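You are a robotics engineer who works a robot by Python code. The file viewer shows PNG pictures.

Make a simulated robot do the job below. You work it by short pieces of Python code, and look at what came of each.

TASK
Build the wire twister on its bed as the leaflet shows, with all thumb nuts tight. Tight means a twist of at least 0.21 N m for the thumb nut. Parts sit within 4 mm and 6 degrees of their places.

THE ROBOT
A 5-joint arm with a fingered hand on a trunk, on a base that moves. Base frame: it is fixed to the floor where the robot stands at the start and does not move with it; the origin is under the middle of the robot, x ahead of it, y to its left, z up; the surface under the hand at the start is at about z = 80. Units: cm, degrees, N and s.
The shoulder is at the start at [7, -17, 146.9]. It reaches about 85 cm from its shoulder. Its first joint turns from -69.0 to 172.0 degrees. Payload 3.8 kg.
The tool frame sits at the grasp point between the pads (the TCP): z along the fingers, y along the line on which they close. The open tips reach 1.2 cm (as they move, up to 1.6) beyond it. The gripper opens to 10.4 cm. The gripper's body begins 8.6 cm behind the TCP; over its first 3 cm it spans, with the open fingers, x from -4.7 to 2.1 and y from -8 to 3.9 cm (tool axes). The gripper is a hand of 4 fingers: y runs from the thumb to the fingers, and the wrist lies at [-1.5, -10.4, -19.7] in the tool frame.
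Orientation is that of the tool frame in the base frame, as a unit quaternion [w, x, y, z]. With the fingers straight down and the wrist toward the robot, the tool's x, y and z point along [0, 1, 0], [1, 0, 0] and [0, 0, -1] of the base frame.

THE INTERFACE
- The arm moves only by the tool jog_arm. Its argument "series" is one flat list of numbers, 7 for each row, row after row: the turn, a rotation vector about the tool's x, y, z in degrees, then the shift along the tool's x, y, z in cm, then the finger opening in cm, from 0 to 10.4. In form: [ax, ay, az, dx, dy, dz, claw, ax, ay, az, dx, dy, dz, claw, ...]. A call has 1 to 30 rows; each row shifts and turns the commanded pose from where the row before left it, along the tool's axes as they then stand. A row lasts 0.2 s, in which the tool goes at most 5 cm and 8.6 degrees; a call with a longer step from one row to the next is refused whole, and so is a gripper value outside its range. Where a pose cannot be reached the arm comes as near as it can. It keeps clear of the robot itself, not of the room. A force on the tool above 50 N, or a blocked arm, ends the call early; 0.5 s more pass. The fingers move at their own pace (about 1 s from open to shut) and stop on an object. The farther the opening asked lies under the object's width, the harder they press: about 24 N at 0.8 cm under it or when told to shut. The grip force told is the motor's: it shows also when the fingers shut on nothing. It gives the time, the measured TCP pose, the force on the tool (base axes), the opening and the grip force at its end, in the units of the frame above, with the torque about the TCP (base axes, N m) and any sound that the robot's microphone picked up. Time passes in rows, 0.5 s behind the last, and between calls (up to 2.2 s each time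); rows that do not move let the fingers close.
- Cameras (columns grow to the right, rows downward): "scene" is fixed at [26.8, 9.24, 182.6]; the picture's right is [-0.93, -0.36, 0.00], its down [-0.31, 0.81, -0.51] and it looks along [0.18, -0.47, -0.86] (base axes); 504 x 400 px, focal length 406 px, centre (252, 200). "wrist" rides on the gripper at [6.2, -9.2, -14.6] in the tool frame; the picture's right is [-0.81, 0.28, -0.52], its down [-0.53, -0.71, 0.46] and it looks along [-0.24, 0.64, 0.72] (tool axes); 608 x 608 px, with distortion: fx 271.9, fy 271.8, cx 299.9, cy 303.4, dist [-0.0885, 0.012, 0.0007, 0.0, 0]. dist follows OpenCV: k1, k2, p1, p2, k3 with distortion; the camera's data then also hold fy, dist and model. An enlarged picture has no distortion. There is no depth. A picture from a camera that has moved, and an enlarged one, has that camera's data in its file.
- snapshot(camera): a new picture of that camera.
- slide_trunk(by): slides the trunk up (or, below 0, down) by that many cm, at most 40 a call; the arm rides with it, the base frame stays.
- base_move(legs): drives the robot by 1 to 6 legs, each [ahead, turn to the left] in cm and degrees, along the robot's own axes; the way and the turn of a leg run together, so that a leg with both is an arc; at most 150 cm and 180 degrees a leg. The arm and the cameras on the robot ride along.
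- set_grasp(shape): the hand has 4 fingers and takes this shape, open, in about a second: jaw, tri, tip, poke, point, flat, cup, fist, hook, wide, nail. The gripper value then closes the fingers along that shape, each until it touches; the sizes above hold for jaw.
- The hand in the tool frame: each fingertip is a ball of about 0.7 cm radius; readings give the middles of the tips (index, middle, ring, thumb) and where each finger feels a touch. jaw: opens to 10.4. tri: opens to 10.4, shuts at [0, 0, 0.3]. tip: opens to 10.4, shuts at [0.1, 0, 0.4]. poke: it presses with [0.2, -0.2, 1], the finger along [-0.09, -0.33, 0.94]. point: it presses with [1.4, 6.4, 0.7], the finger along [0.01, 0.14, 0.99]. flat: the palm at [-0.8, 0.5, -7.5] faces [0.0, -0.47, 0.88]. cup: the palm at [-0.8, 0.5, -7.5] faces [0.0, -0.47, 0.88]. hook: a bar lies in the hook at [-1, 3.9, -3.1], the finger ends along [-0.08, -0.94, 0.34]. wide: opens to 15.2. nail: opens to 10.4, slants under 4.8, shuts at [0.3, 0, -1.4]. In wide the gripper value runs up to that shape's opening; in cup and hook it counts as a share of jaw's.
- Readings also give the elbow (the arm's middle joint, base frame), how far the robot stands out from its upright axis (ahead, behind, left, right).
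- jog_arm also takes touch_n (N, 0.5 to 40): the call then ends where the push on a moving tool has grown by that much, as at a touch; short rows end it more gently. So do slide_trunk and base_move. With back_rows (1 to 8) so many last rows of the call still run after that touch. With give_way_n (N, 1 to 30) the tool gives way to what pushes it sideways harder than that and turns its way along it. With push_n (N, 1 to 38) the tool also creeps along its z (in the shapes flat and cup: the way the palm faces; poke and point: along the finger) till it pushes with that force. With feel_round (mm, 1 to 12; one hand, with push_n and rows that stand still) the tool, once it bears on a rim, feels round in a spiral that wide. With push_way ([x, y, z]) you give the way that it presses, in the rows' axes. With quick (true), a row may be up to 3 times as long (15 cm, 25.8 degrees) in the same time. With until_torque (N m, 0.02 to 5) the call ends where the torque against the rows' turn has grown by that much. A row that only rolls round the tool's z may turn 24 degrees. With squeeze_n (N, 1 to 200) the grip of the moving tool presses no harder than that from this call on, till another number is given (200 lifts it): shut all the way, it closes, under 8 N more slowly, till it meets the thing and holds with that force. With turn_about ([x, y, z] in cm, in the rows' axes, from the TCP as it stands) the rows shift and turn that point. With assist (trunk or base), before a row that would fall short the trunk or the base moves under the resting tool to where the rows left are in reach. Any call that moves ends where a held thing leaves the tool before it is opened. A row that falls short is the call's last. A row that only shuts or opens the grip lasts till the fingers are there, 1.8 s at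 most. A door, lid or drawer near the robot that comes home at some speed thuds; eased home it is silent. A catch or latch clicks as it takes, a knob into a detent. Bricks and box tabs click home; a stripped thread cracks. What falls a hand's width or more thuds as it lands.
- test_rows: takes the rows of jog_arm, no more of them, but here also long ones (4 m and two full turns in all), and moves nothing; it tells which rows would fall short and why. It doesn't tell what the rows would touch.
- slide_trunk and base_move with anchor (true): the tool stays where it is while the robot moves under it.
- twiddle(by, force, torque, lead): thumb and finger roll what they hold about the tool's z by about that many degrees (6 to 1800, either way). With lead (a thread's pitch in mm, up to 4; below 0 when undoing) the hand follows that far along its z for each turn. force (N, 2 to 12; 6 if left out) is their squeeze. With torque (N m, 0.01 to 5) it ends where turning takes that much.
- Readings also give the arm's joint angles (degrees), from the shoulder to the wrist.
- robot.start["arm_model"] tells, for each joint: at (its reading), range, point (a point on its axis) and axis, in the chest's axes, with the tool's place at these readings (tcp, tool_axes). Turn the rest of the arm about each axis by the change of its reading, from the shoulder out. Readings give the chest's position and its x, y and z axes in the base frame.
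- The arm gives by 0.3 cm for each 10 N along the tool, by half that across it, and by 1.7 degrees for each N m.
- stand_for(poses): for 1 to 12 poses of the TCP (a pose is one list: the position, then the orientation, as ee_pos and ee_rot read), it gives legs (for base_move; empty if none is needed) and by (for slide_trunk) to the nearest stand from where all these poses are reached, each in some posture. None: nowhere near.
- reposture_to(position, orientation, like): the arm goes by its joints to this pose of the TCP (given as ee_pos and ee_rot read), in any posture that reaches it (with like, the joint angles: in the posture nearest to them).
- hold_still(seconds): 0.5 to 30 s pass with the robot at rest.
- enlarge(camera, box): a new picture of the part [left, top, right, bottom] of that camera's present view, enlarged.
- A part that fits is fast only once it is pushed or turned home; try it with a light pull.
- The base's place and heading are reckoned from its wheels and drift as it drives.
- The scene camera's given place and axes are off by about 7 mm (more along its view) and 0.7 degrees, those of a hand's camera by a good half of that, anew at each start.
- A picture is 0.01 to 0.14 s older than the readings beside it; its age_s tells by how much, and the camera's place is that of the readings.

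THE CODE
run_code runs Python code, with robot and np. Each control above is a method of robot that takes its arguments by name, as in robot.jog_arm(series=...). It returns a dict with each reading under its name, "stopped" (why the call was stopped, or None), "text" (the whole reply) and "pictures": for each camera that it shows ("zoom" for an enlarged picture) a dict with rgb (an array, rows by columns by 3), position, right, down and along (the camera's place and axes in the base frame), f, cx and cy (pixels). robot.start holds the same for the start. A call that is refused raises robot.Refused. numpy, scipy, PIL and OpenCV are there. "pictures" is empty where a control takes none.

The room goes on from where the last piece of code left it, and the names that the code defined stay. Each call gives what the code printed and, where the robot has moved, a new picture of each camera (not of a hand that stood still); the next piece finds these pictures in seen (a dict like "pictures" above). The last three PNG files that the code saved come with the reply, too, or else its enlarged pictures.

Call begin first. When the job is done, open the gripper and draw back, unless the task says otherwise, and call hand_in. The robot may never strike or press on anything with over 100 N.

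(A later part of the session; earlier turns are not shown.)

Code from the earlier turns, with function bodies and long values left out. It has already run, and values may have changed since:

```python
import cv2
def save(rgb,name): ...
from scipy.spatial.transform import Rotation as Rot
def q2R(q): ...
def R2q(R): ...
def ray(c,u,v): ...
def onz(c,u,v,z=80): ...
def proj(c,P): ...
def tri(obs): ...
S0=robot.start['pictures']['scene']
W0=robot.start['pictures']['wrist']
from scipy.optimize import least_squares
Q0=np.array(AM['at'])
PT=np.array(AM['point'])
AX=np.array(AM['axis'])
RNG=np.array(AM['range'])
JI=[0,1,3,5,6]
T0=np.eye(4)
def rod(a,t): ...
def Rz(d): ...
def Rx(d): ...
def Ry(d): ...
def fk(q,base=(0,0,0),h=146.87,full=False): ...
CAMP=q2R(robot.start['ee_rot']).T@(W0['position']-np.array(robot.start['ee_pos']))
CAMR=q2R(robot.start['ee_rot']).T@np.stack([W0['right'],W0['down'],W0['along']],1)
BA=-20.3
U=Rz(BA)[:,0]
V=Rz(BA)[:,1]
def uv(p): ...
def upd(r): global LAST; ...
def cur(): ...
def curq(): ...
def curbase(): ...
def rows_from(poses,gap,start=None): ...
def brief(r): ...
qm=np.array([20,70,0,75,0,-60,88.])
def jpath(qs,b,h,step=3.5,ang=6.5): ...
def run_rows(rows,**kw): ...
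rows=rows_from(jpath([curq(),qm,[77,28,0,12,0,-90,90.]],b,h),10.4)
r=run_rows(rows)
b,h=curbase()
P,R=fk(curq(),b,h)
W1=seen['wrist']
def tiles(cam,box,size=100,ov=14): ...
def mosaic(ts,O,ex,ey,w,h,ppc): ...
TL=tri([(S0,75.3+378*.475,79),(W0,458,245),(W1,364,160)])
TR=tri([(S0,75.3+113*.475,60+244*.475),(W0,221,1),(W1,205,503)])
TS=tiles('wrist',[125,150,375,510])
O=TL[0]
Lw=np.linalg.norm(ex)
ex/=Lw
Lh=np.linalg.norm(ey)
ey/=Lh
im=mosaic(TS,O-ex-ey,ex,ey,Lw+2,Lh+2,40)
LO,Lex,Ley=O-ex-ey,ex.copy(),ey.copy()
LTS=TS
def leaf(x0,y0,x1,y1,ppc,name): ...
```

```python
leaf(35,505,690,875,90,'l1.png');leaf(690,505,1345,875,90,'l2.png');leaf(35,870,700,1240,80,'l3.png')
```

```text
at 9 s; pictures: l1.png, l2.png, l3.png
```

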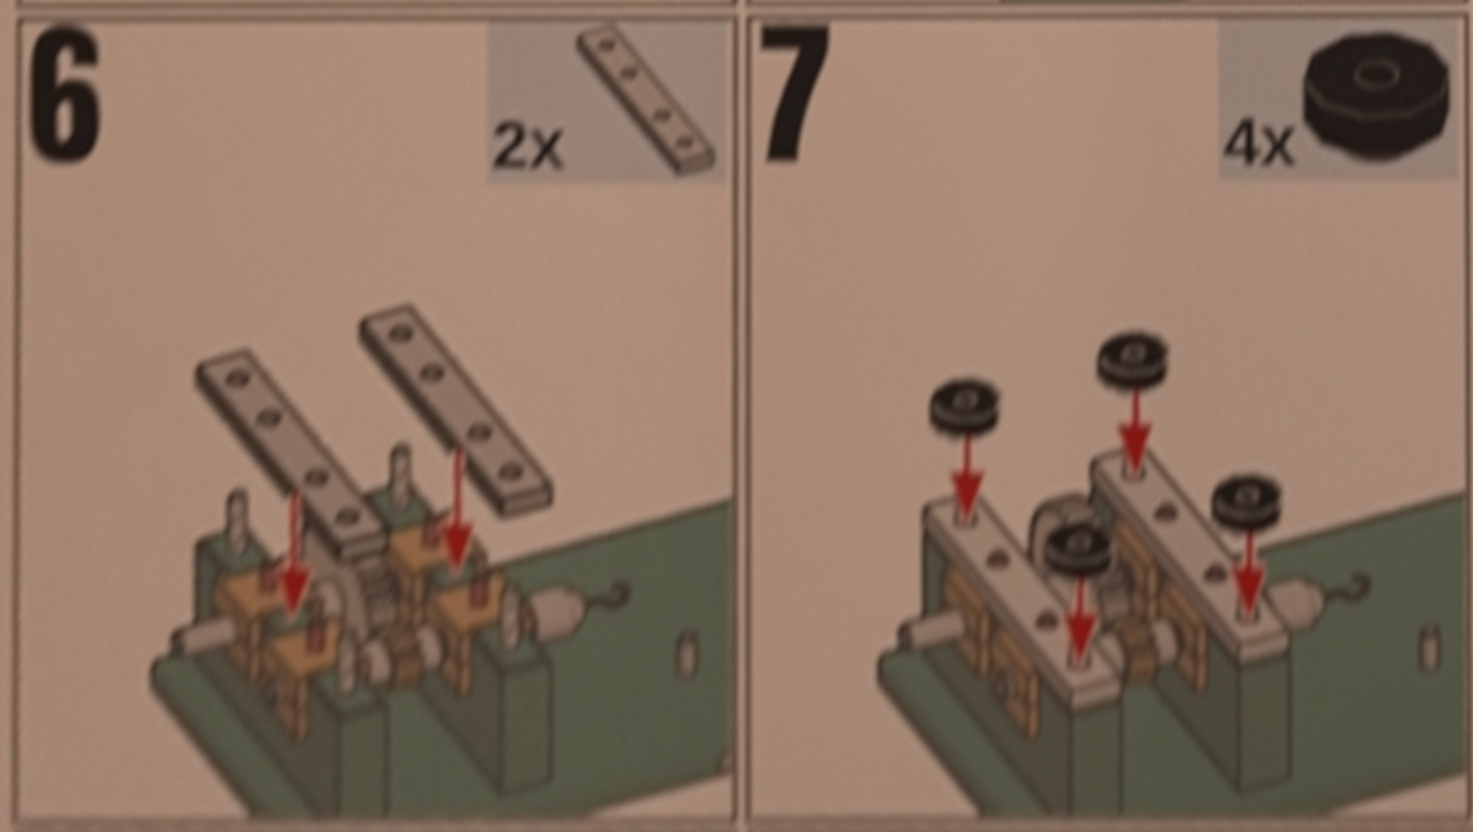

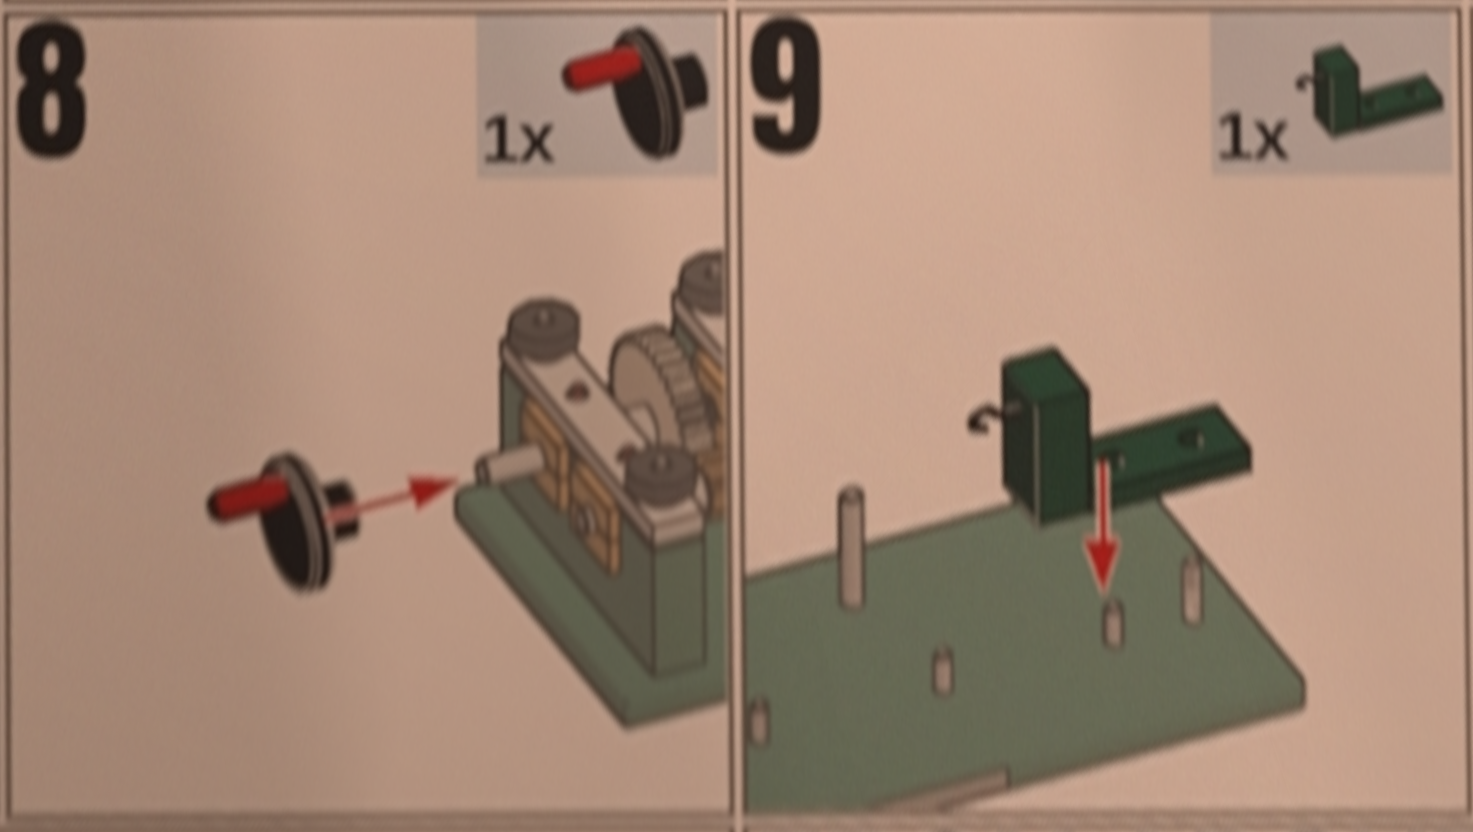

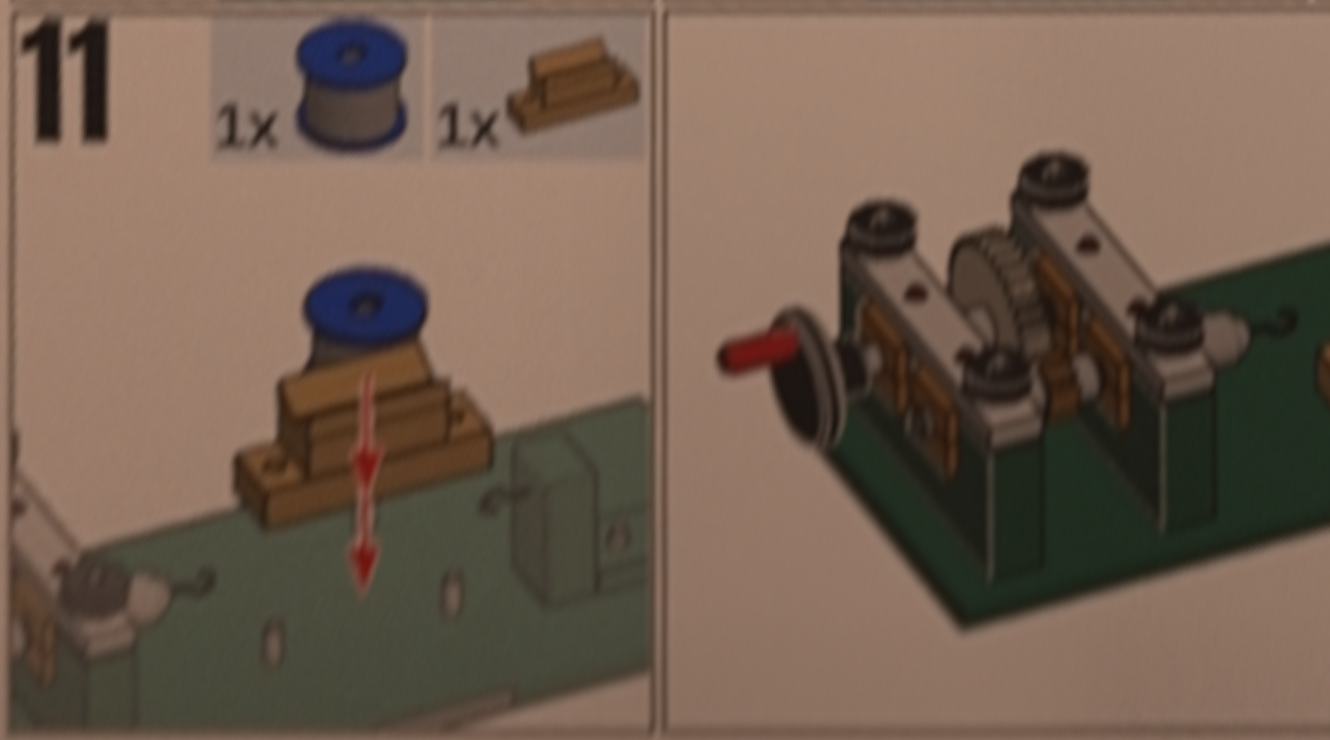

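```python
def B2W(p): return Rz(BA)@np.array(p,float)
def ortho(ts,u0,u1,v0,v1,z,ppc):
    # picture: up=+u, left=+v
    return mosaic(ts,B2W([u1,v1,z]),-V,-U,v1-v0,u1-u0,ppc)
t1=tiles('wrist',[225,60,475,240],120,20);t2=tiles('wrist',[60,400,370,560],120,20)
save(ortho(t1,36,98,-82,-42,80.5,22),'o1.png');save(ortho(t2,36,98,-12,28,80.5,22),'o2.png')
```

```text
at 9 s; pictures: o1.png, o2.png
```

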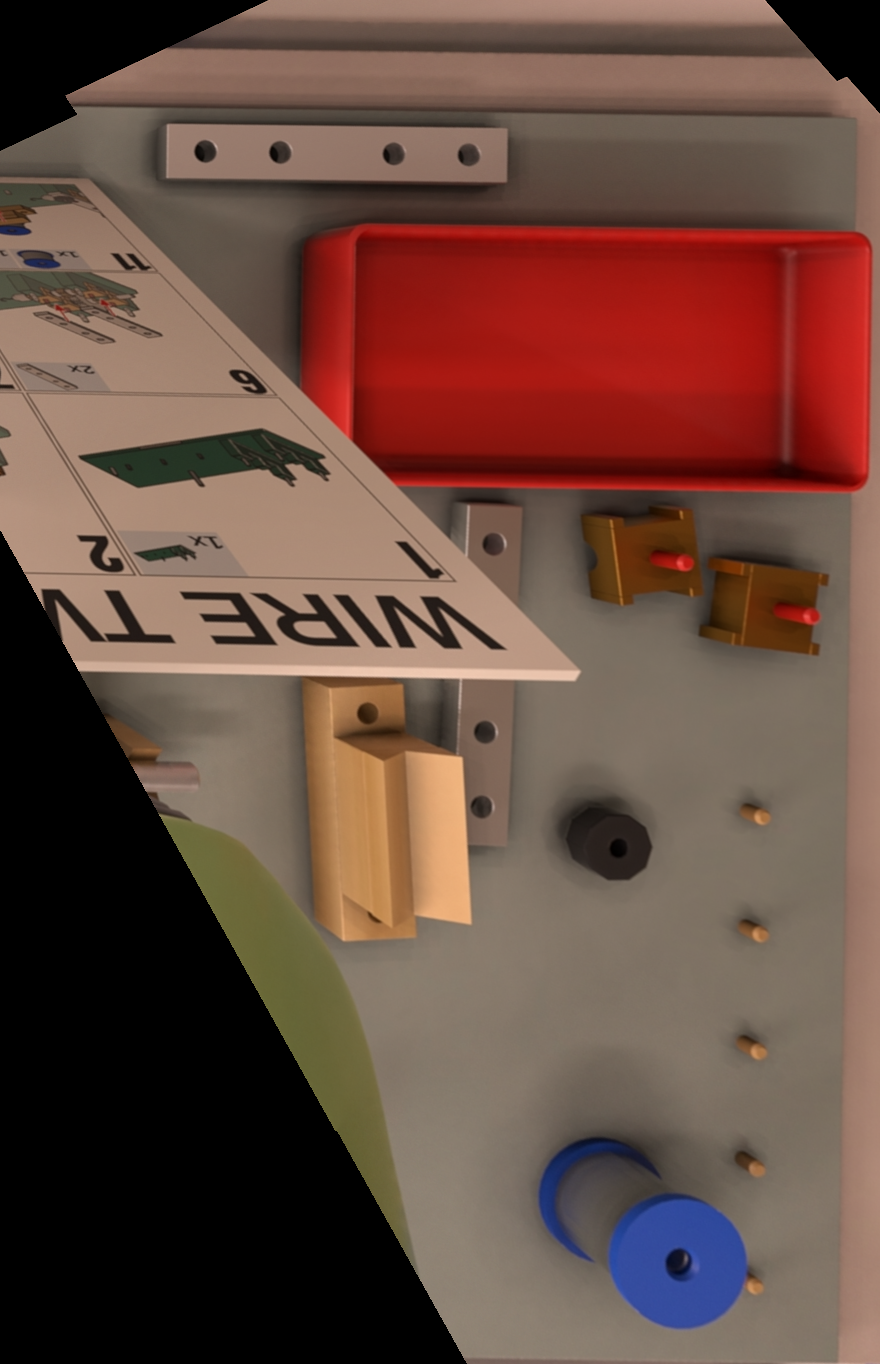

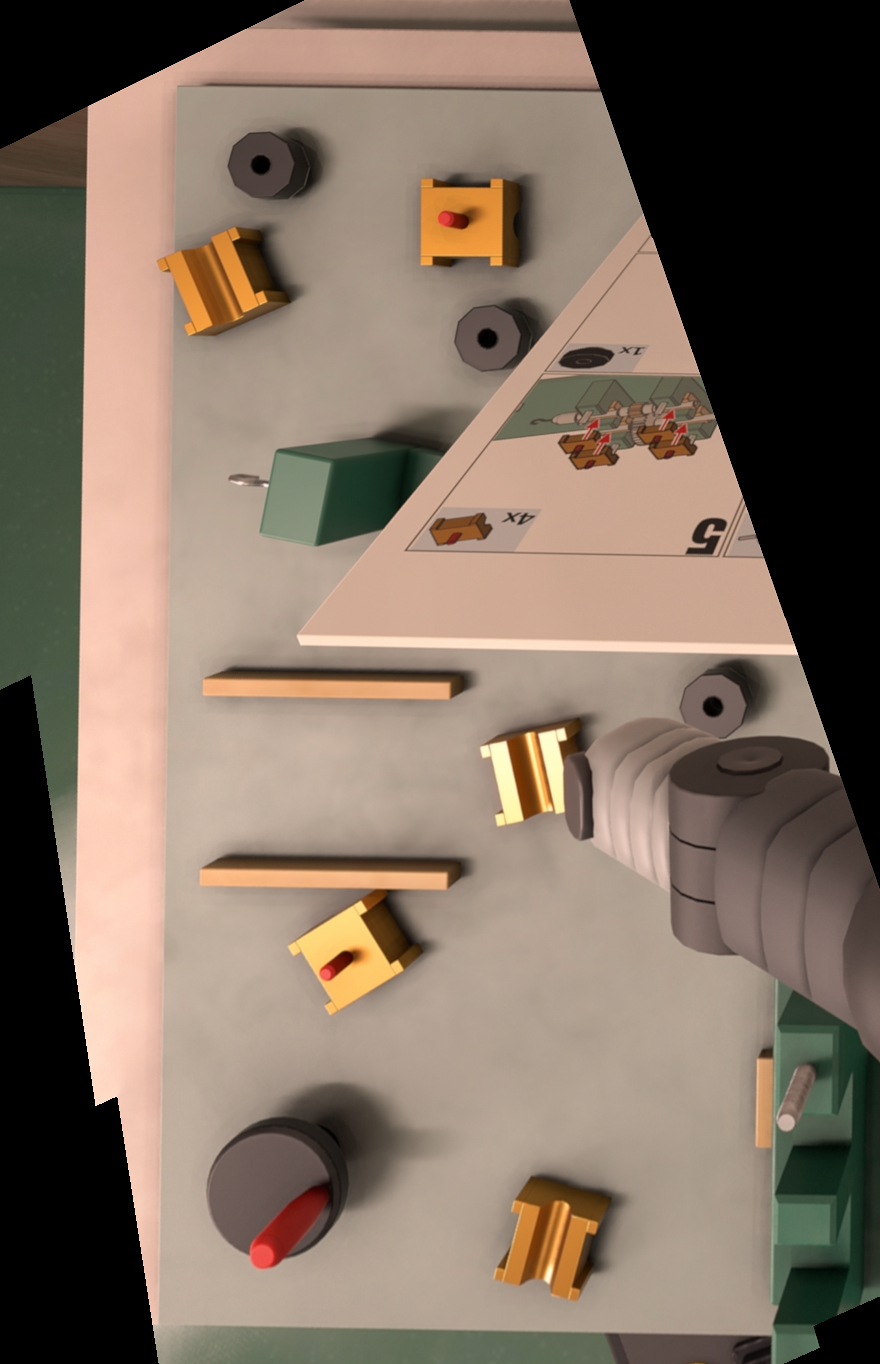

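```python
import matplotlib
matplotlib.use('Agg')
import matplotlib.pyplot as plt
print('mpl ok')
```

```text
Traceback (most recent call last):
  File "code12", line 1, in <module>
    import matplotlib
ModuleNotFoundError: No module named 'matplotlib'
at 9 s; pictures: none, as the robot has not moved
```

```python
def rodv(a,t):
    K=np.array([[0,-a[2],a[1]],[a[2],0,-a[0]],[-a[1],a[0],0]]);return np.eye(3)+np.sin(t)[:,None,None]*K+(1-np.cos(t))[:,None,None]*(K@K)
def fkv(Q):
    n=len(Q);R=np.tile(np.eye(3),(n,1,1));p=np.zeros((n,3));pts=[];axs=[]
    for j in JI:
        pts.append(R@PT[j]+p);axs.append(R@AX[j])
        Rj=rodv(AX[j],np.radians(Q[:,j]-Q0[j]))
        p=p+np.einsum('nij,nj->ni',R,PT[j]-Rj@PT[j]);R=R@Rj
    return R@T0[:3,3]+p,R@T0[:3,:3],np.stack(pts,1),np.stack(axs,1)
AT=T0[:3,:3].T@AX[6];print('roll axis in tool',AT)
def sang(a,b,ax): return np.degrees(np.arctan2(np.einsum('ni,ni->n',np.cross(a,b),ax),np.einsum('ni,ni->n',a,b)-np.einsum('ni,ni->n',a,ax)*np.einsum('ni,ni->n',b,ax)))
def Rdown(yaw,tilt=0,pitch=0):
    # tool y along yaw; tilt about tool y, pitch about tool x
    return Rz(yaw)@np.array([[0,1,0],[1,0,0],[0,0,-1.]])@Ry(tilt)@Rx(pitch)
def sample_ws(Rt,n=400000,seed=0):
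    rg=np.random.default_rng(seed);Q=np.tile(Q0,(n,1))
    for j in (0,1,3): Q[:,j]=rg.uniform(RNG[j,0],min(RNG[j,1],140),n)
    P,R,pts,axs=fkv(Q);e=axs[:,3];a0=axs[:,4]
    aw=Rt@AT;ah=np.hypot(aw[0],aw[1]);a_y=np.arctan2(aw[1],aw[0])
    c=-aw[2]*e[:,2]/(ah*np.hypot(e[:,0],e[:,1])+1e-9);ok=abs(c)<1
    out=[]
    for sg in (1,-1):
        Qk=Q[ok].copy();ek=e[ok];ps=np.arctan2(ek[:,1],ek[:,0])+sg*np.arccos(c[ok])
        a=np.stack([ah*np.cos(ps),ah*np.sin(ps),0*ps+aw[2]],1);yaw=ps-a_y
        Qk[:,5]=(Qk[:,5]+sang(a0[ok],a,ek)+180)%360-180
        P2,R2,_,ax2=fkv(Qk);Rw=rodv([0,0,1],yaw)@Rt
        Qk[:,6]=(Qk[:,6]+sang(R2[:,:,0],Rw[:,:,0],ax2[:,4])+180)%360-180
        g=(abs(Qk[:,5])<113)&(abs(Qk[:,6])<170)
        P3,R3,pt3,_=fkv(Qk[g]);out.append((Qk[g],P3,(np.degrees(yaw[g])+180)%360-180,pt3))
    return [np.concatenate([o[i] for o in out]) for i in range(4)]
Qs,Ps,Ys,PTs=sample_ws(Rdown(0))
good=(Ps[:,2]>-64)&(PTs[:,2,2]-Ps[:,2]>14)&(PTs[:,1,2]-Ps[:,2]>12)
print(len(Qs),good.sum())
print('yaw ranges (robot frame), rows y, cols x')
for y in range(10,-95,-10):
    s='%4d '%y
    for x in range(0,85,10):
        m=good&(abs(Ps[:,0]-x)<1.5)&(abs(Ps[:,1]-y)<1.5)
        ys=np.sort(Ys[m]);seg=[]
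        if len(ys):
            for g in np.split(ys,np.where(np.diff(ys)>25)[0]+1): seg.append('%d..%d'%(g[0],g[-1]))
        s+='| %-20s'%(','.join(seg))
    print(s)
print([uv(onz(S0,u_,v_,z_)) for u_,v_,z_ in [(393,256,15),(465,292,15),(405,237,15),(468,154,15),(300,286,70),(327,251,70),(357,232,0),(395,203,0)]])
```

```text
roll axis in tool [-0.   0.6  0.8]
252293 115764
yaw ranges (robot frame), rows y, cols x
  10 |                     |                     |                     |                     |                     | 33..38              | 29..40              | 26..35              |                     
   0 | 141..145            | 140..146            | 141..151            | 15..18,154..161     | 18..29,164..177     | -179..-173,19..32,178..179| 17..27              | 16..23              |                     
 -10 | -3..-2,153..165     | -7..0,161..166      | -2..3,165..168      | 4..10,168..171      | 5..12,172..176      | 5..11               | 5..11               | 4..9                | 3..7                
 -20 | 2..3                | 0..6                | -2..3,96..110       | -10..-3,53..112     | -10..-4,21..92      | -9..-4              | -10..-4             | -8..-3              | -6..-2              
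 -30 | -156..-140,6..9     | -160..-150,0..15    | -162..-156,-9..41   | -168..-163,-36..98  | -177..-170,-33..116 | -179..-177,-28..54,177..179| -25..-16            | -21..-14            | -14..-10            
 -40 | -139..-118,6..16    | -138..-92,-2..23    | -144..-61,-17..40   | -157..-138,-99..74  | -176..-159,-71..104 | -179..-179,-57..93,169..179| -45..-28,0..28      | -35..-26            |                     
 -50 | -120..-106,-2..20   | -113..-87,-7..31    | -119..-63,-27..44   | -145..71            | -178..96,178..179   | -82..72             | -60..19             | -44..-24            |                     
 -60 | -101..-95,-25..30   | -89..-78,-27..37    | -72..47             | -163..-100,-50..70  | -178..-64,-36..94,164..177| -100..-59,-26..31   | -68..-52,-20..0     |                     |                     
 -70 | -88..37             | -74..48             | -61..62,150..158    | -179..-105,-48..43,170..178| -131..-85,-38..21   | -93..-70,-28..-6    | -53..-51            |                     |                     
 -80 | -178..-178,-77..-22,169..174| -179..-171,-69..-13,173..178| -156..-145,-57..-6  | -134..-110,-47..-9  | -107..-26           |                     |                     |                     |                     
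 -90 | -124..-77           | -123..-68           | -101..-74           |                     |                     |                     |                     |                     |                     
[array([ 20.94, -75.4 ,  15.  ]), array([-10.53, -81.37,  15.  ]), array([ 21.74, -87.02,  15.  ]), array([  21.75, -149.41,   15.  ]), array([ 36.36, -19.2 ,  70.  ]), array([ 36.95, -33.08,  70.  ]), array([ 41.1, -83. ,   0. ]), array([  35.68, -110.01,   -0.  ])]
at 9 s; pictures: none, as the robot has not moved
```

```python
LO5=RNG[JI,0]+2;HI5=RNG[JI,1]-2
HMIN,HMAX=70.,148.3
def q7(x):
    q=np.zeros(7);q[JI]=x[:5];return q
def rv(R): return Rot.from_matrix(R).as_rotvec()
# --- clearance model (bench frame u,v,z). G maps odometry frame -> bench frame
G_R=Rz(BA).T.copy();G_t=np.zeros(3)
def toB(p): return np.asarray(p,float)@G_R.T+G_t
def toW(p): return (np.asarray(p,float)-G_t)@G_R
def boxd(p,lo,hi):
    d=np.maximum(np.array(lo)-p,p-np.array(hi));return np.linalg.norm(np.maximum(d,0),axis=-1)+np.minimum(d.max(-1),0)
def leafd(p):
    o=np.array([90.6,0,80.]);e=np.array([-15.5,0,27.3]);L=np.linalg.norm(e);e=e/L;n=np.array([e[2],0,-e[0]])
    l=np.stack([(p-o)@e,p[...,1],(p-o)@n],-1)
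    d=boxd(l,[0,-45.5,-.4],[L,-1.5,.4])
    return np.minimum(d,np.minimum(boxd(p,[72,-37,80],[90,-33,97]),boxd(p,[72,-14,80],[90,-10,97])))
def envd(p,low=True):
    d=dict(bench=boxd(p,[35.5,-82,0],[99,27.5,80]),wall=97-p[...,0],leaf=leafd(p),shelf=boxd(p,[30,-200,0],[120,-86,200]))
    if low:
        d['head']=boxd(p,[38,-21,80],[58,-6,94]);d['parts']=boxd(p,[38,-79,80],[95,24,88])
    return d
HANDS=np.array([[0,-1,-6,4.5],[-1,-3,-11,4.6],[-1.5,-7,-15.5,4.8],[6.2,-9.2,-14.6,2.6]])
def body(q,base,h):
    P,R,pts=fk(q,base,h,True);S=[]
    for s in np.linspace(0,1,5): S.append(list(pts[1]+(pts[2]-pts[1])*s)+[7.2])
    for s in np.linspace(.25,1,4): S.append(list(pts[2]+(pts[3]-pts[2])*s)+[6.2-1.2*s])
    for a in HANDS[1:]: S.append(list(P+R@a[:3])+[a[3]])
    tips=[list(P+R@np.array(a))+[1.] for a in [[.6,5.9,.3],[-2.8,6,0],[0,-6,.2],[0,0,0.3],[-1,5,-5],[0,-5,-5]]]
    return np.array(S),np.array(tips)
def clear(q,base,h,tips=True,low=True):
    S,T=body(q,base,h)
    if tips: S=np.vstack([S,T])
    d=envd(toB(S[:,:3]),low);m={k:float((v-S[:,3]).min()) for k,v in d.items()}
    # own torso
    L=(S[5:,:3]-[base[0],base[1],h])@Rz(base[2]);m['self']=float((boxd(L,[-15,-13,-200],[15,30,45])-S[5:,3]).min())
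    k=min(m,key=m.get);return round(m[k],1),k
def ik(P,R,base,x0,fixh=None,wr=30.):
    def f(x):
        p,r=fk(q7(x),base,x[5] if fixh is None else fixh);return np.r_[p-P,wr*rv(R.T@r),1e-4*(x-x0)]
    lo=np.r_[LO5,HMIN];hi=np.r_[HI5,HMAX]
    s=least_squares(f,np.clip(x0,lo+1e-3,hi-1e-3),bounds=(lo,hi),xtol=1e-7,ftol=1e-8,max_nfev=60)
    return s.x,np.linalg.norm(s.fun[:3]),np.degrees(np.linalg.norm(s.fun[3:6])/wr)
def curx():
    b,h=curbase();return np.r_[curq()[JI],h]
def view_ik(camB,tgtB,x0,pix=(205,270),base=None,wh=0.02):
    base=base or curbase()[0];c=toW(camB);t=toW(tgtB)
    dc=np.array([(pix[0]-300)/272,(pix[1]-303)/272,1]);dc/=np.linalg.norm(dc)
    def f(x):
        p,r=fk(q7(x),base,x[5]);cp=p+r@CAMP;d=t-cp;d/=np.linalg.norm(d)
        return np.r_[cp-c,40*(r@CAMR@dc-d),0.01*(x[:5]-x0[:5]),wh*(x[5]-x0[5])]
    lo=np.r_[LO5,HMIN];hi=np.r_[HI5,HMAX]
    s=least_squares(f,np.clip(x0,lo+1e-3,hi-1e-3),bounds=(lo,hi),max_nfev=80)
    return s.x,np.linalg.norm(s.fun[:3]),np.linalg.norm(s.fun[3:6])/40*57
def pathclear(xs,base=None,**k):
    base=base or curbase()[0];w=(99,'')
    for a,c in zip(xs[:-1],xs[1:]):
        a=np.array(a,float);c=np.array(c,float);n=int(max(abs(a-c).max()/3,2))
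        for s in np.linspace(0,1,n+1):
            x=a+(c-a)*s;w=min(w,clear(q7(x),base,x[5],**k))
    return w
GAP=10.4
def trunk_to(h,**k):
    r=None
    while abs(h-curbase()[1])>0.05:
        d=float(np.clip(h-curbase()[1],-40,40));r=upd(robot.slide_trunk(by=d,**k))
        if r['stopped'] or abs(d)<39.9: break
    return r
def goq(*xs,step=3.5,ang=6.5,**kw):
    b,h=curbase()
    ps=jpath([curq()]+[q7(np.array(x,float)) for x in xs],b,h,step,ang)
    return run_rows(rows_from(ps,GAP),**kw)
def gox(x,minc=2.0,via=(),**k):
    x=np.array(x,float);x0=curx();hh=max(x0[5],x[5])
    seq=[x0,np.r_[x0[:5],hh]]+[np.r_[np.array(v,float)[:5],hh] for v in via]+[np.r_[x[:5],hh],x]
    c=pathclear(seq,**k)
    if c[0]<minc: raise Exception('clearance %s'%(c,))
    if hh>x0[5]+.3: trunk_to(hh)
    r=goq(*via,x)
    if r['stopped']: print('STOP',r['stopped']);return r
    if abs(x[5]-curbase()[1])>.3: r=trunk_to(x[5])
    return r
views=[([48,-16,122],[48,-15,88]),([36,-22,116],[48,-15,88]),([50,-36,120],[48,-22,86]),([48,-44,118],[48,-40,82]),([40,0,118],[48,-15,88]),([60,-28,122],[50,-28,82])]
VX=[]
for c,t in views:
    for x0 in ([20,15,70,-70,0,146],[20,15,70,-70,90,146],[20,15,70,-70,-90,146]):
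        x,e1,e2=view_ik(c,t,np.array(x0,float));VX.append(x);print(c,x,round(e1,1),round(e2,1),clear(q7(x),curbase()[0],x[5]))
```

```text
[48, -16, 122] [  10.82    4.81  106.07 -113.   -141.    148.3 ] 4.7 2.8 (4.4, 'self')
[48, -16, 122] [  11.24    4.93  105.63 -113.   -139.44  148.3 ] 4.7 2.9 (4.7, 'self')
[48, -16, 122] [  10.39    4.7   106.51 -113.   -142.55  148.3 ] 4.7 2.8 (4.2, 'self')
[36, -22, 116] [ -22.09    6.77  125.72  -74.41 -149.97  148.3 ] 5.7 3.4 (1.4, 'head')
[36, -22, 116] [ -21.56    6.92  125.65  -74.64 -147.42  148.3 ] 5.7 3.4 (1.6, 'self')
[36, -22, 116] [ -22.64    6.66  125.79  -74.16 -152.51  148.3 ] 5.7 3.4 (1.3, 'head')
[50, -36, 120] [   6.42   15.07   97.65 -100.32 -131.71  148.3 ] 18.4 11.2 (-0.1, 'head')
[50, -36, 120] [  -9.22   15.38  112.3  -102.9   170.    148.3 ] 19.6 10.6 (-1.3, 'head')
[50, -36, 120] [   6.11   14.99   98.04 -100.38 -132.76  148.3 ] 18.4 11.2 (-0.1, 'head')
[48, -44, 118] [  95.87   60.47   11.61 -113.    -77.68  112.68] 6.5 0.7 (7.2, 'parts')
[48, -44, 118] [-64.   105.45  78.43  24.05  10.36 146.57] 4.9 7.8 (11.5, 'parts')
[48, -44, 118] [  95.97   60.38   11.57 -113.    -78.22  112.65] 6.5 0.7 (7.2, 'parts')
[40, 0, 118] [  -6.29   21.84  123.36 -113.     37.22  148.08] 5.9 3.2 (6.5, 'head')
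[40, 0, 118] [  -6.68   21.78  123.61 -113.     38.99  148.11] 5.9 3.2 (6.5, 'head')
[40, 0, 118] [  -5.88   21.89  123.11 -113.     35.42  148.04] 5.9 3.2 (6.6, 'head')
[60, -28, 122] [ 73.33  36.01   4.   -93.08 -61.98 137.65] 3.1 1.8 (4.9, 'leaf')
[60, -28, 122] [  17.87   16.69   79.41 -113.    170.    148.3 ] 11.5 10.4 (0.5, 'head')
[60, -28, 122] [ 73.67  35.9    4.   -93.31 -63.39 137.35] 3.1 1.7 (4.8, 'leaf')
at 9 s; pictures: none, as the robot has not moved
```

```python
_rg=np.random.default_rng(1);NS=1500000
SQ=np.zeros((NS,7))
for j,(a,c) in zip(JI,[(-62,110),(-5,120),(6,135),(-110,60),(-168,168)]): SQ[:,j]=_rg.uniform(a,c,NS)
SP=[];SR=[]
for i in range(0,NS,100000):
    p_,r_,_,_=fkv(SQ[i:i+100000]);SP.append(p_.astype('f4'));SR.append(r_.astype('f4'))
SP=np.concatenate(SP);SR=np.concatenate(SR)
SC=SP+SR@CAMP.astype('f4');SCR=SR@CAMR.astype('f4')
def find_view(tgtB,az,el,dist=28,hs=None,pix=(190,250),rad=70,wq=0.05,minc=4,base=None,x0=None,n=60):
    # az: bench azimuth from the target to the camera, el: elevation
    base=base or curbase()[0];x0=curx() if x0 is None else x0;hs=hs or [x0[5]]
    Rb=Rz(base[2]);want=Rb.T@(G_R.T@(Rz(az)@np.array([np.cos(np.radians(el)),0,np.sin(np.radians(el))])));c=[]
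    for h in hs:
        t=Rb.T@(toW(tgtB)-[base[0],base[1],h]);d=t.astype('f4')-SC;D=np.linalg.norm(d,axis=1)
        i=np.where(abs(D-dist)<8)[0];l=np.einsum('ni,nij->nj',d[i],SCR[i])
        px=300+272*l[:,0]/np.maximum(l[:,2],1e-3);py=303+272*l[:,1]/np.maximum(l[:,2],1e-3);pe=np.hypot(px-pix[0],py-pix[1])
        m=pe<rad;i=i[m];an=np.degrees(np.arccos(np.clip(-(d[i]@want)/D[i],-1,1)))
        sc=an+abs(D[i]-dist)*.8+pe[m]*.05+wq*abs(SQ[i][:,JI]-x0[:5]).sum(1)+.1*abs(h-x0[5])
        for k in np.argsort(sc)[:n]: c.append((sc[k],an[k],D[i[k]],np.r_[SQ[i[k]][JI],h]))
    c.sort(key=lambda a:a[0])
    for sc,an,D,x in c:
        if clear(q7(x),base,x[5])[0]>=minc: return x,round(float(an)),round(float(D))
    return None
x0=curx();VX=[]
for t,az,el,d in [([48,-15,88],180,55,28),([48,-15,88],100,55,28),([48,-15,88],0,85,30),([48,-15,88],-90,50,28),([48,-40,82],0,85,32),([48,-40,82],180,55,32),([48,-40,82],-90,55,32)]:
    v=find_view(t,az,el,d,hs=[147,135,125],x0=x0);print(t,az,el,v)
    if v is not None: VX.append(v[0]);x0=v[0]
```

```text
[48, -15, 88] 180 55 (array([-38.64,  44.73, 126.81, -62.74,  54.26, 147.  ]), 0, 31)
[48, -15, 88] 100 55 (array([ -4.11,  26.78, 114.14, -99.51,  18.68, 147.  ]), 23, 28)
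[48, -15, 88] 0 85 (array([  24.98,   23.23,   79.92, -106.59,  -41.74,  147.  ]), 5, 31)
[48, -15, 88] -90 50 (array([-40.73, 101.86, 102.05,  31.46,  -3.13, 135.  ]), 1, 28)
[48, -40, 82] 0 85 (array([-60.82, 105.14,  78.5 ,  26.51,  11.27, 147.  ]), 13, 37)
[48, -40, 82] 180 55 (array([-53.64,  72.28,  89.85, -21.92,  51.09, 147.  ]), 2, 30)
[48, -40, 82] -90 55 (array([-49.93,  90.4 ,  58.48,  59.82, -24.68, 135.  ]), 4, 31)
at 9 s; pictures: none, as the robot has not moved
```

```python
import time,pickle
def stitch(ts,f=None,maxs=2600):
    t0=ts[0];f=f or float(np.median([t['f'] for t in ts]))
    Rc=np.stack([t0['right'],t0['down'],t0['along']],1);cs=[]
    for t in ts:
        H,Wd=t['rgb'].shape[:2]
        for u_,v_ in [(0,0),(Wd,0),(0,H),(Wd,H)]:
            d=ray(t,u_,v_)[1]@Rc;cs.append(d[:2]/d[2]*f)
    cs=np.array(cs);lo=np.floor(cs.min(0));hi=np.ceil(cs.max(0));Wd,H=(hi-lo).astype(int)
    acc=np.zeros((H,Wd,3),'f4');ws=np.zeros((H,Wd),'f4')
    K=np.array([[f,0,-lo[0]-.5],[0,f,-lo[1]-.5],[0,0,1]])
    for t in ts:
        h_,w_=t['rgb'].shape[:2];Kt=np.array([[t['f'],0,t['cx']-.5],[0,t.get('fy',t['f']),t['cy']-.5],[0,0,1]])
        Hm=K@np.linalg.inv(Rc)@np.stack([t['right'],t['down'],t['along']],1)@np.linalg.inv(Kt)
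        yy,xx=np.mgrid[:h_,:w_];wt=(np.clip(np.minimum(np.minimum(xx,w_-1-xx),np.minimum(yy,h_-1-yy)),0,30)**2).astype('f4')
        wt=cv2.warpPerspective(wt,Hm,(Wd,H));acc+=cv2.warpPerspective(np.ascontiguousarray(t['rgb']),Hm,(Wd,H),flags=cv2.INTER_CUBIC,borderMode=cv2.BORDER_REPLICATE)*wt[...,None];ws+=wt
    return dict(rgb=np.clip(acc/np.maximum(ws,1e-6)[...,None],0,255).astype(np.uint8),position=np.array(t0['position']),right=np.array(t0['right']),down=np.array(t0['down']),along=np.array(t0['along']),f=f,cx=-lo[0],cy=-lo[1])
VIEWS={}
def grab(name,box=(0,0,608,608),size=200,ov=20):
    t=time.time();r=upd(robot.hold_still(seconds=0.5));ts=tiles('wrist',box,size,ov);c=stitch(ts,f=round(272*608/size))
    c['ee']=cur();c['q']=curq();c['base']=curbase();VIEWS[name]=c
    print(name,len(ts),c['rgb'].shape,'%.1fs'%(time.time()-t));return c
def show(c,name,box=None,w=1000):
    im=c['rgb'] if box is None else c['rgb'][max(0,int(box[1])):int(box[3]),max(0,int(box[0])):int(box[2])]
    s=w/max(im.shape[:2]);save(cv2.resize(im,None,fx=s,fy=s,interpolation=cv2.INTER_AREA if s<1 else cv2.INTER_CUBIC),name);return s
print([(round(t['f']),round(t['cx']),round(t['cy']),t['along']) for t in t1[:3]],t1[0].keys())
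c=grab('top0')
via=[[60,28,45,-90,60]]
print(pathclear([curx(),np.r_[via[0],147],VX[1]]))
r=gox(VX[1],via=via);brief(r);c=grab('a1');show(c,'v.png')
```

```text
[(1189, 375, 1159, array([-0.29, -0.05, -0.96])), (1279, 378, 908, array([-0.29, -0.05, -0.96])), (1170, 67, 1150, array([-0.29, -0.05, -0.96]))] dict_keys(['position', 'right', 'down', 'along', 'f', 'cx', 'cy', 'age_s', 'rgb'])
top0 16 (2213, 2218, 3) 21.0s
(0.3, 'leaf')
Traceback (most recent call last):
  File "code16", line 30, in <module>
    r=gox(VX[1],via=via);brief(r);c=grab('a1');show(c,'v.png')
  File "code14", line 76, in gox
    if c[0]<minc: raise Exception('clearance %s'%(c,))
                  ^^^^^^^^^^^^^^^^^^^^^^^^^^^^^^^^^^^^
Exception: clearance (0.3, 'leaf')
at 9 s; pictures: scene, wrist, 056_zoom.png, 057_zoom.png, 058_zoom.png
```

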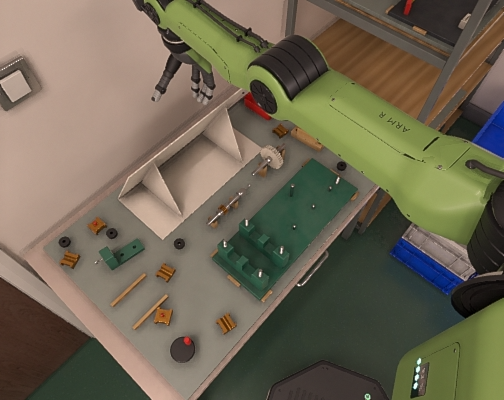

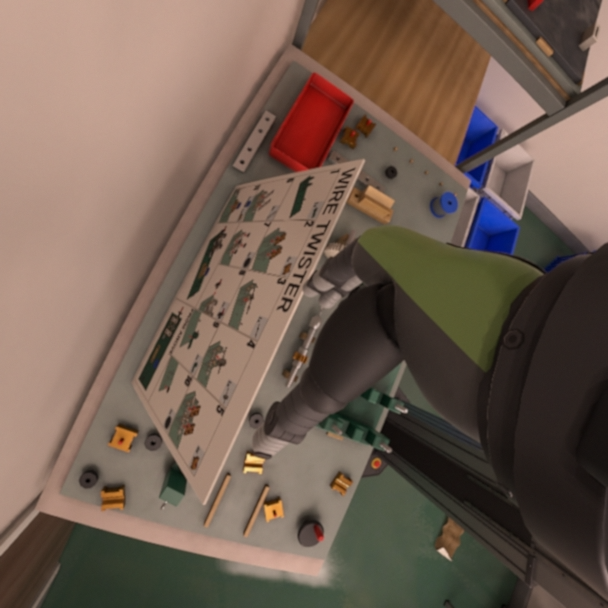

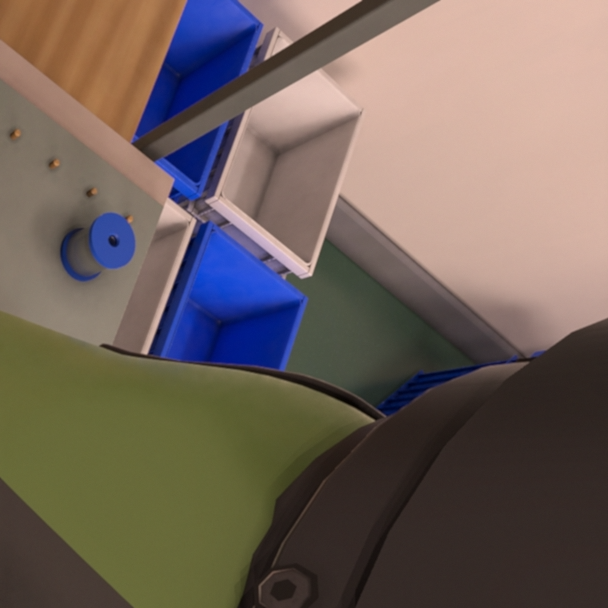

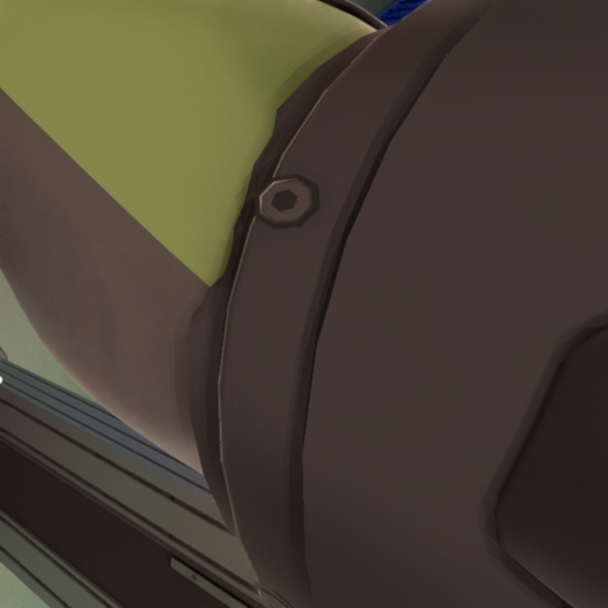

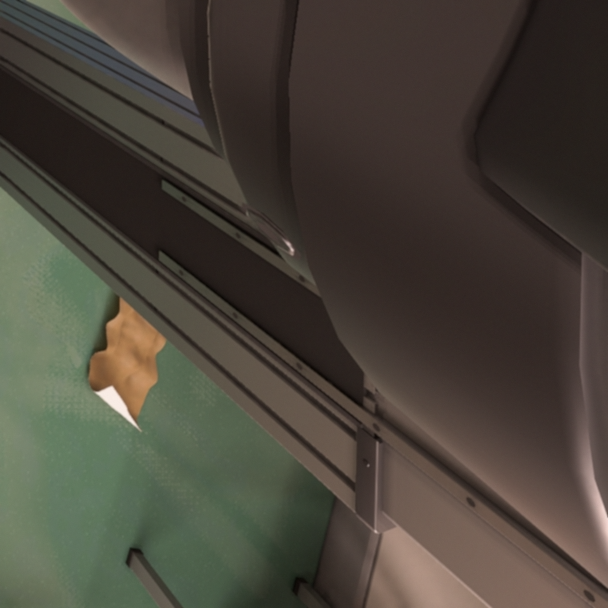

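```python
def plan(x,minc=3.0,x0=None,**k):
    x=np.array(x,float);x0=curx() if x0 is None else x0;hh=max(x0[5],x[5]);base=curbase()[0]
    a=np.r_[x0[:5],hh];b=np.r_[x[:5],hh]
    minc=min(minc,clear(q7(a),base,hh,**k)[0]-.05,clear(q7(b),base,hh,**k)[0]-.05)
    if pathclear([a,b],**k)[0]>=minc: return []
    rg=np.random.default_rng(0)
    for sg in [6]*15+[12]*25+[20]*40+[35]*60:
        v=a+(b-a)*rg.uniform(.3,.7);v[:5]=np.clip(v[:5]+rg.normal(0,sg,5),LO5+3,HI5-3)
        if clear(q7(v),base,hh,**k)[0]<minc+1: continue
        if pathclear([a,v,b],**k)[0]>=minc: return [v]
    raise Exception('no path')
def go(x,minc=3.0,**k):
    return gox(x,minc=-0.5 if k.get('low',True) else 0.5,via=plan(x,minc,**k),**k)
r=go(VX[1]);brief(r);c=grab('a1',(0,0,380,608));show(c,'v.png')
```

```text
t 13.4 pos [36.75, -35.8, 101.5] uv [ 46.89 -20.83 101.5 ] q [-4.2, 26.7, 0.0, 114.6, 0.0, -99.7, 18.4] h 146.86 F [0.4, 0.0, -0.3] T [-0.01, -0.05, 0.03] gap 10.35 grip 0.0  
a1 8 (2210, 1394, 3) 10.2s
at 14 s; pictures: scene, wrist, v.png
```

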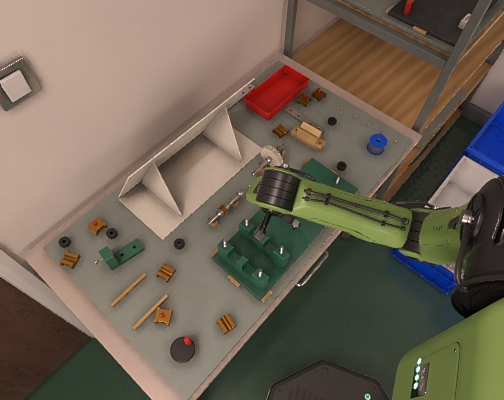

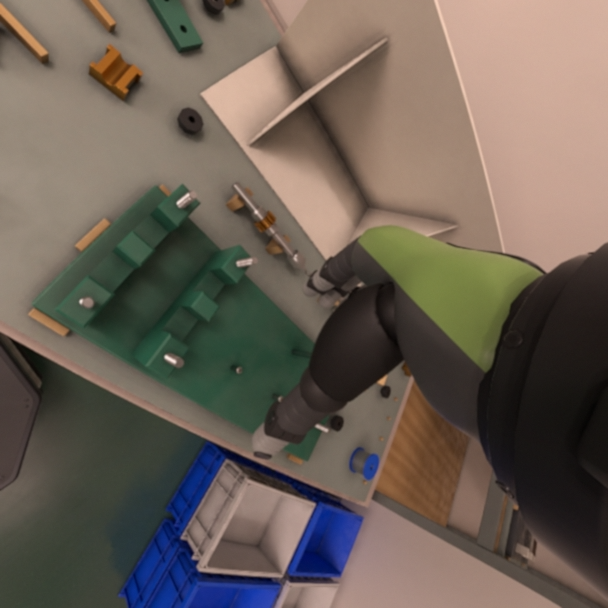

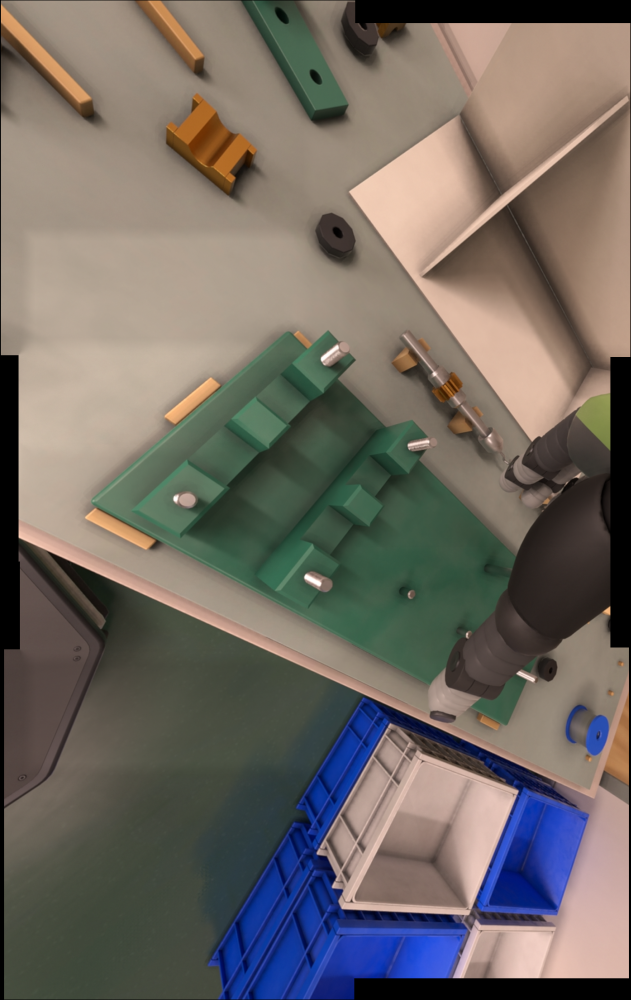

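```python
for i,n in [(2,'a2'),(0,'a0'),(5,'a5')]:
    r=go(VX[i]);brief(r);c=grab(n,(0,0,380,608));show(c,n+'.png')
```

```text
t 16.1 pos [45.67, -41.67, 104.77] uv [ 57.29 -23.24 104.77] q [25.1, 23.1, 0.0, 80.0, 0.0, -106.7, -41.6] h 146.86 F [1.0, -0.1, -0.3] T [0.01, 0.01, -0.01] gap 10.35 grip 0.1  
a2 8 (2211, 1395, 3) 10.5s
t 20.6 pos [28.94, -35.0, 98.93] uv [ 39.29 -22.79  98.93] q [-37.8, 43.4, 0.0, 126.7, 0.0, -63.5, 52.6] h 146.86 F [-1.0, 0.4, 0.1] T [-0.02, 0.02, 0.01] gap 10.35 grip 0.1  
a0 8 (2211, 1395, 3) 10.1s
t 23.8 pos [23.43, -59.77, 95.02] uv [ 42.71 -47.93  95.02] q [-52.8, 71.5, 0.0, 89.8, 0.0, -22.1, 50.6] h 146.86 F [0.4, -0.2, 0.2] T [0.01, 0.05, -0.01] gap 10.35 grip 0.0  
a5 8 (2211, 1393, 3) 9.7s
at 24 s; pictures: scene, wrist, a2.png, a0.png, a5.png
```

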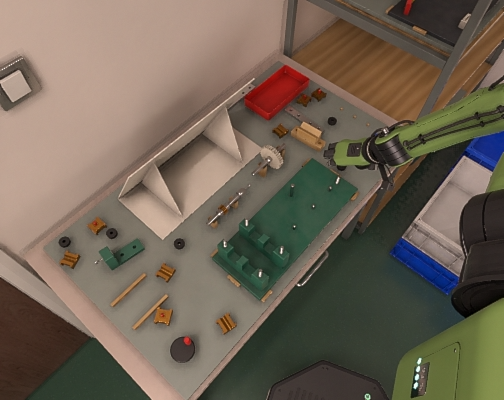

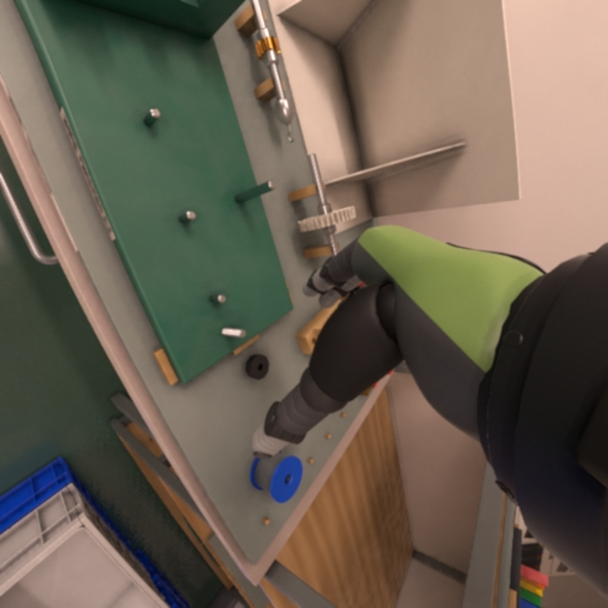

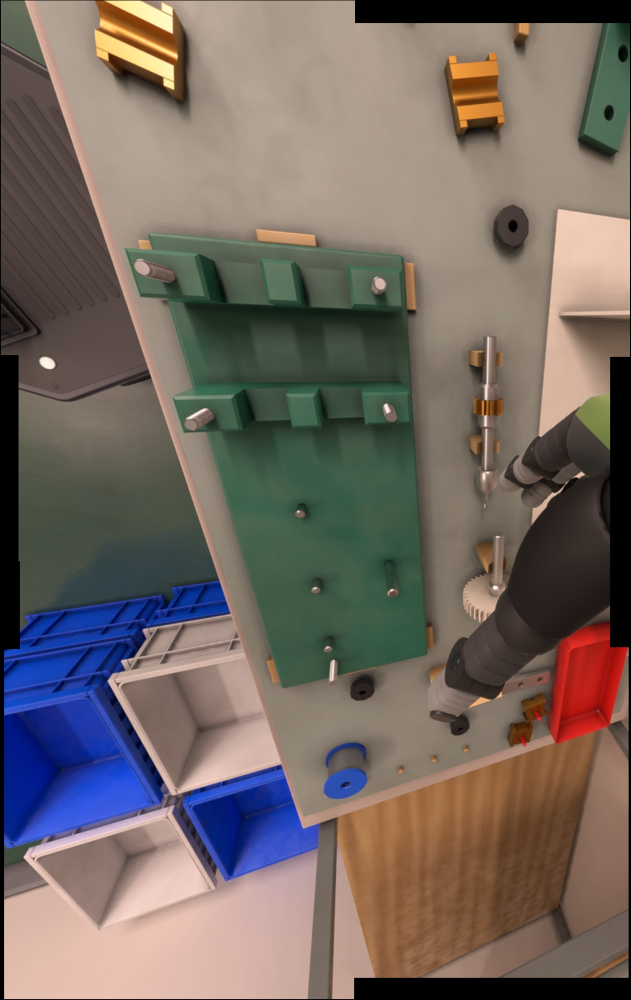

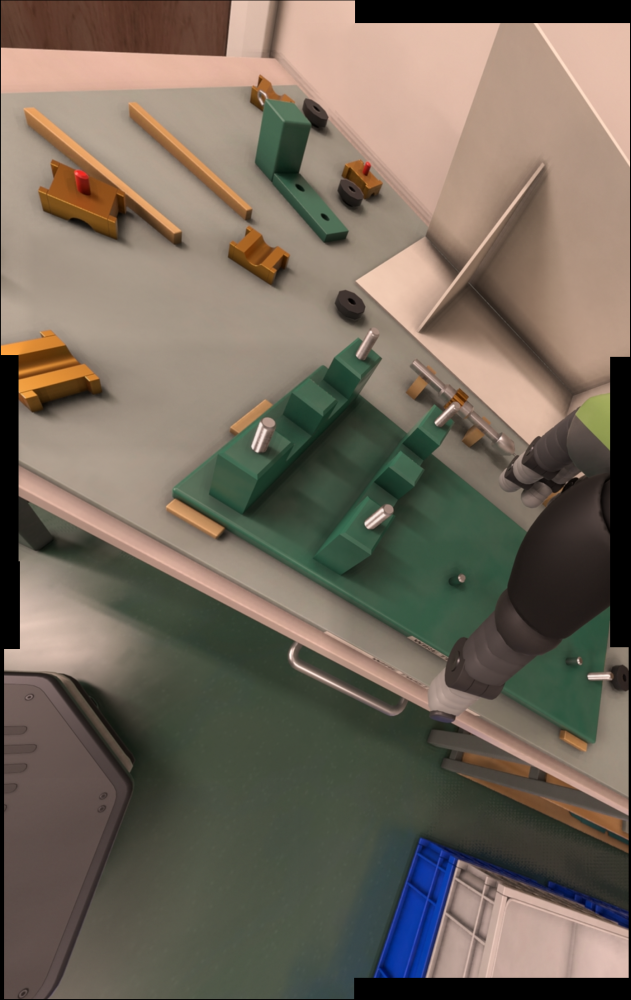

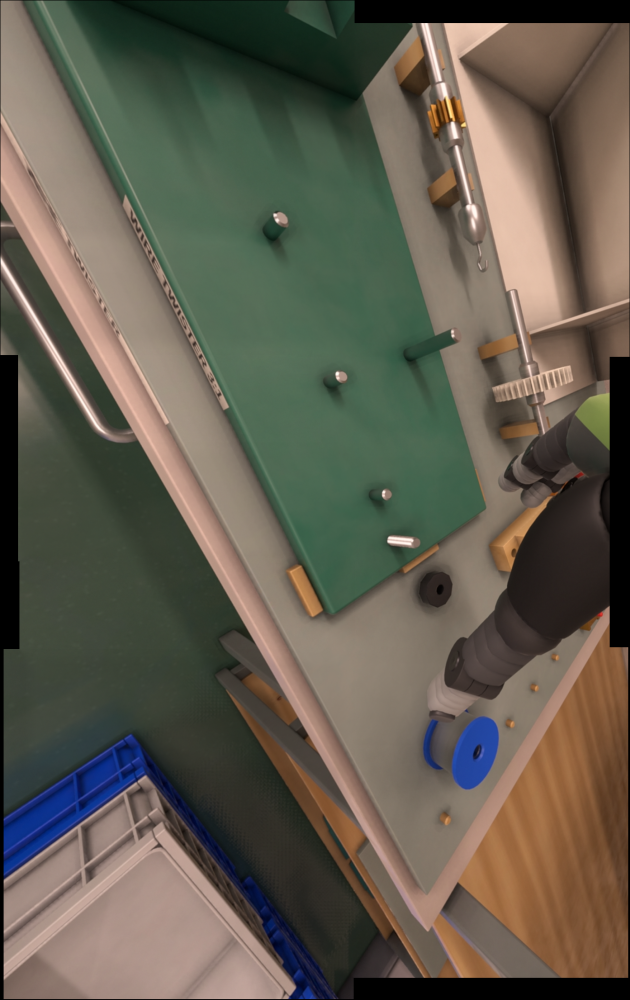

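```python
im=ortho([VIEWS['a5']],34,44,-45,-15,80.2,35);save(im,'lab.png')
for i,n in [(4,'a4'),(6,'a6'),(3,'a3')]:
    r=go(VX[i]);brief(r);c=grab(n,(0,0,560 if i==3 else 380,608))
a=[cv2.resize(VIEWS[n]['rgb'],None,fx=.4,fy=.4,interpolation=cv2.INTER_AREA)[:880] for n in ('a4','a6','a3')];save(np.hstack(a),'v.png')
```

```text
t 27.4 pos [39.82, -55.78, 105.21] uv [ 56.7  -38.5  105.21] q [-61.0, 105.4, 0.0, 78.6, 0.0, 26.6, 11.3] h 146.85 F [-0.1, 0.5, 0.1] T [0.02, -0.01, 0.03] gap 10.35 grip 0.1  
a4 8 (2211, 1394, 3) 10.2s
t 31.4 pos [37.59, -61.27, 99.67] uv [ 56.51 -44.42  99.67] q [-49.9, 90.6, 0.0, 58.4, 0.0, 59.9, -24.6] h 135.12 F [0.5, 0.1, 0.0] T [-0.01, 0.01, 0.02] gap 10.35 grip 0.0  
a6 8 (2211, 1394, 3) 15.4s
t 34.2 pos [46.39, -35.38, 104.56] uv [ 55.78 -17.09 104.56] q [-40.7, 101.8, 0.0, 101.6, 0.0, 31.9, -3.0] h 135.18 F [0.7, -0.1, -0.2] T [0.03, 0.01, 0.0] gap 10.35 grip 0.2  
a3 12 (2211, 2050, 3) 23.8s
at 35 s; pictures: scene, wrist, lab.png, v.png
```

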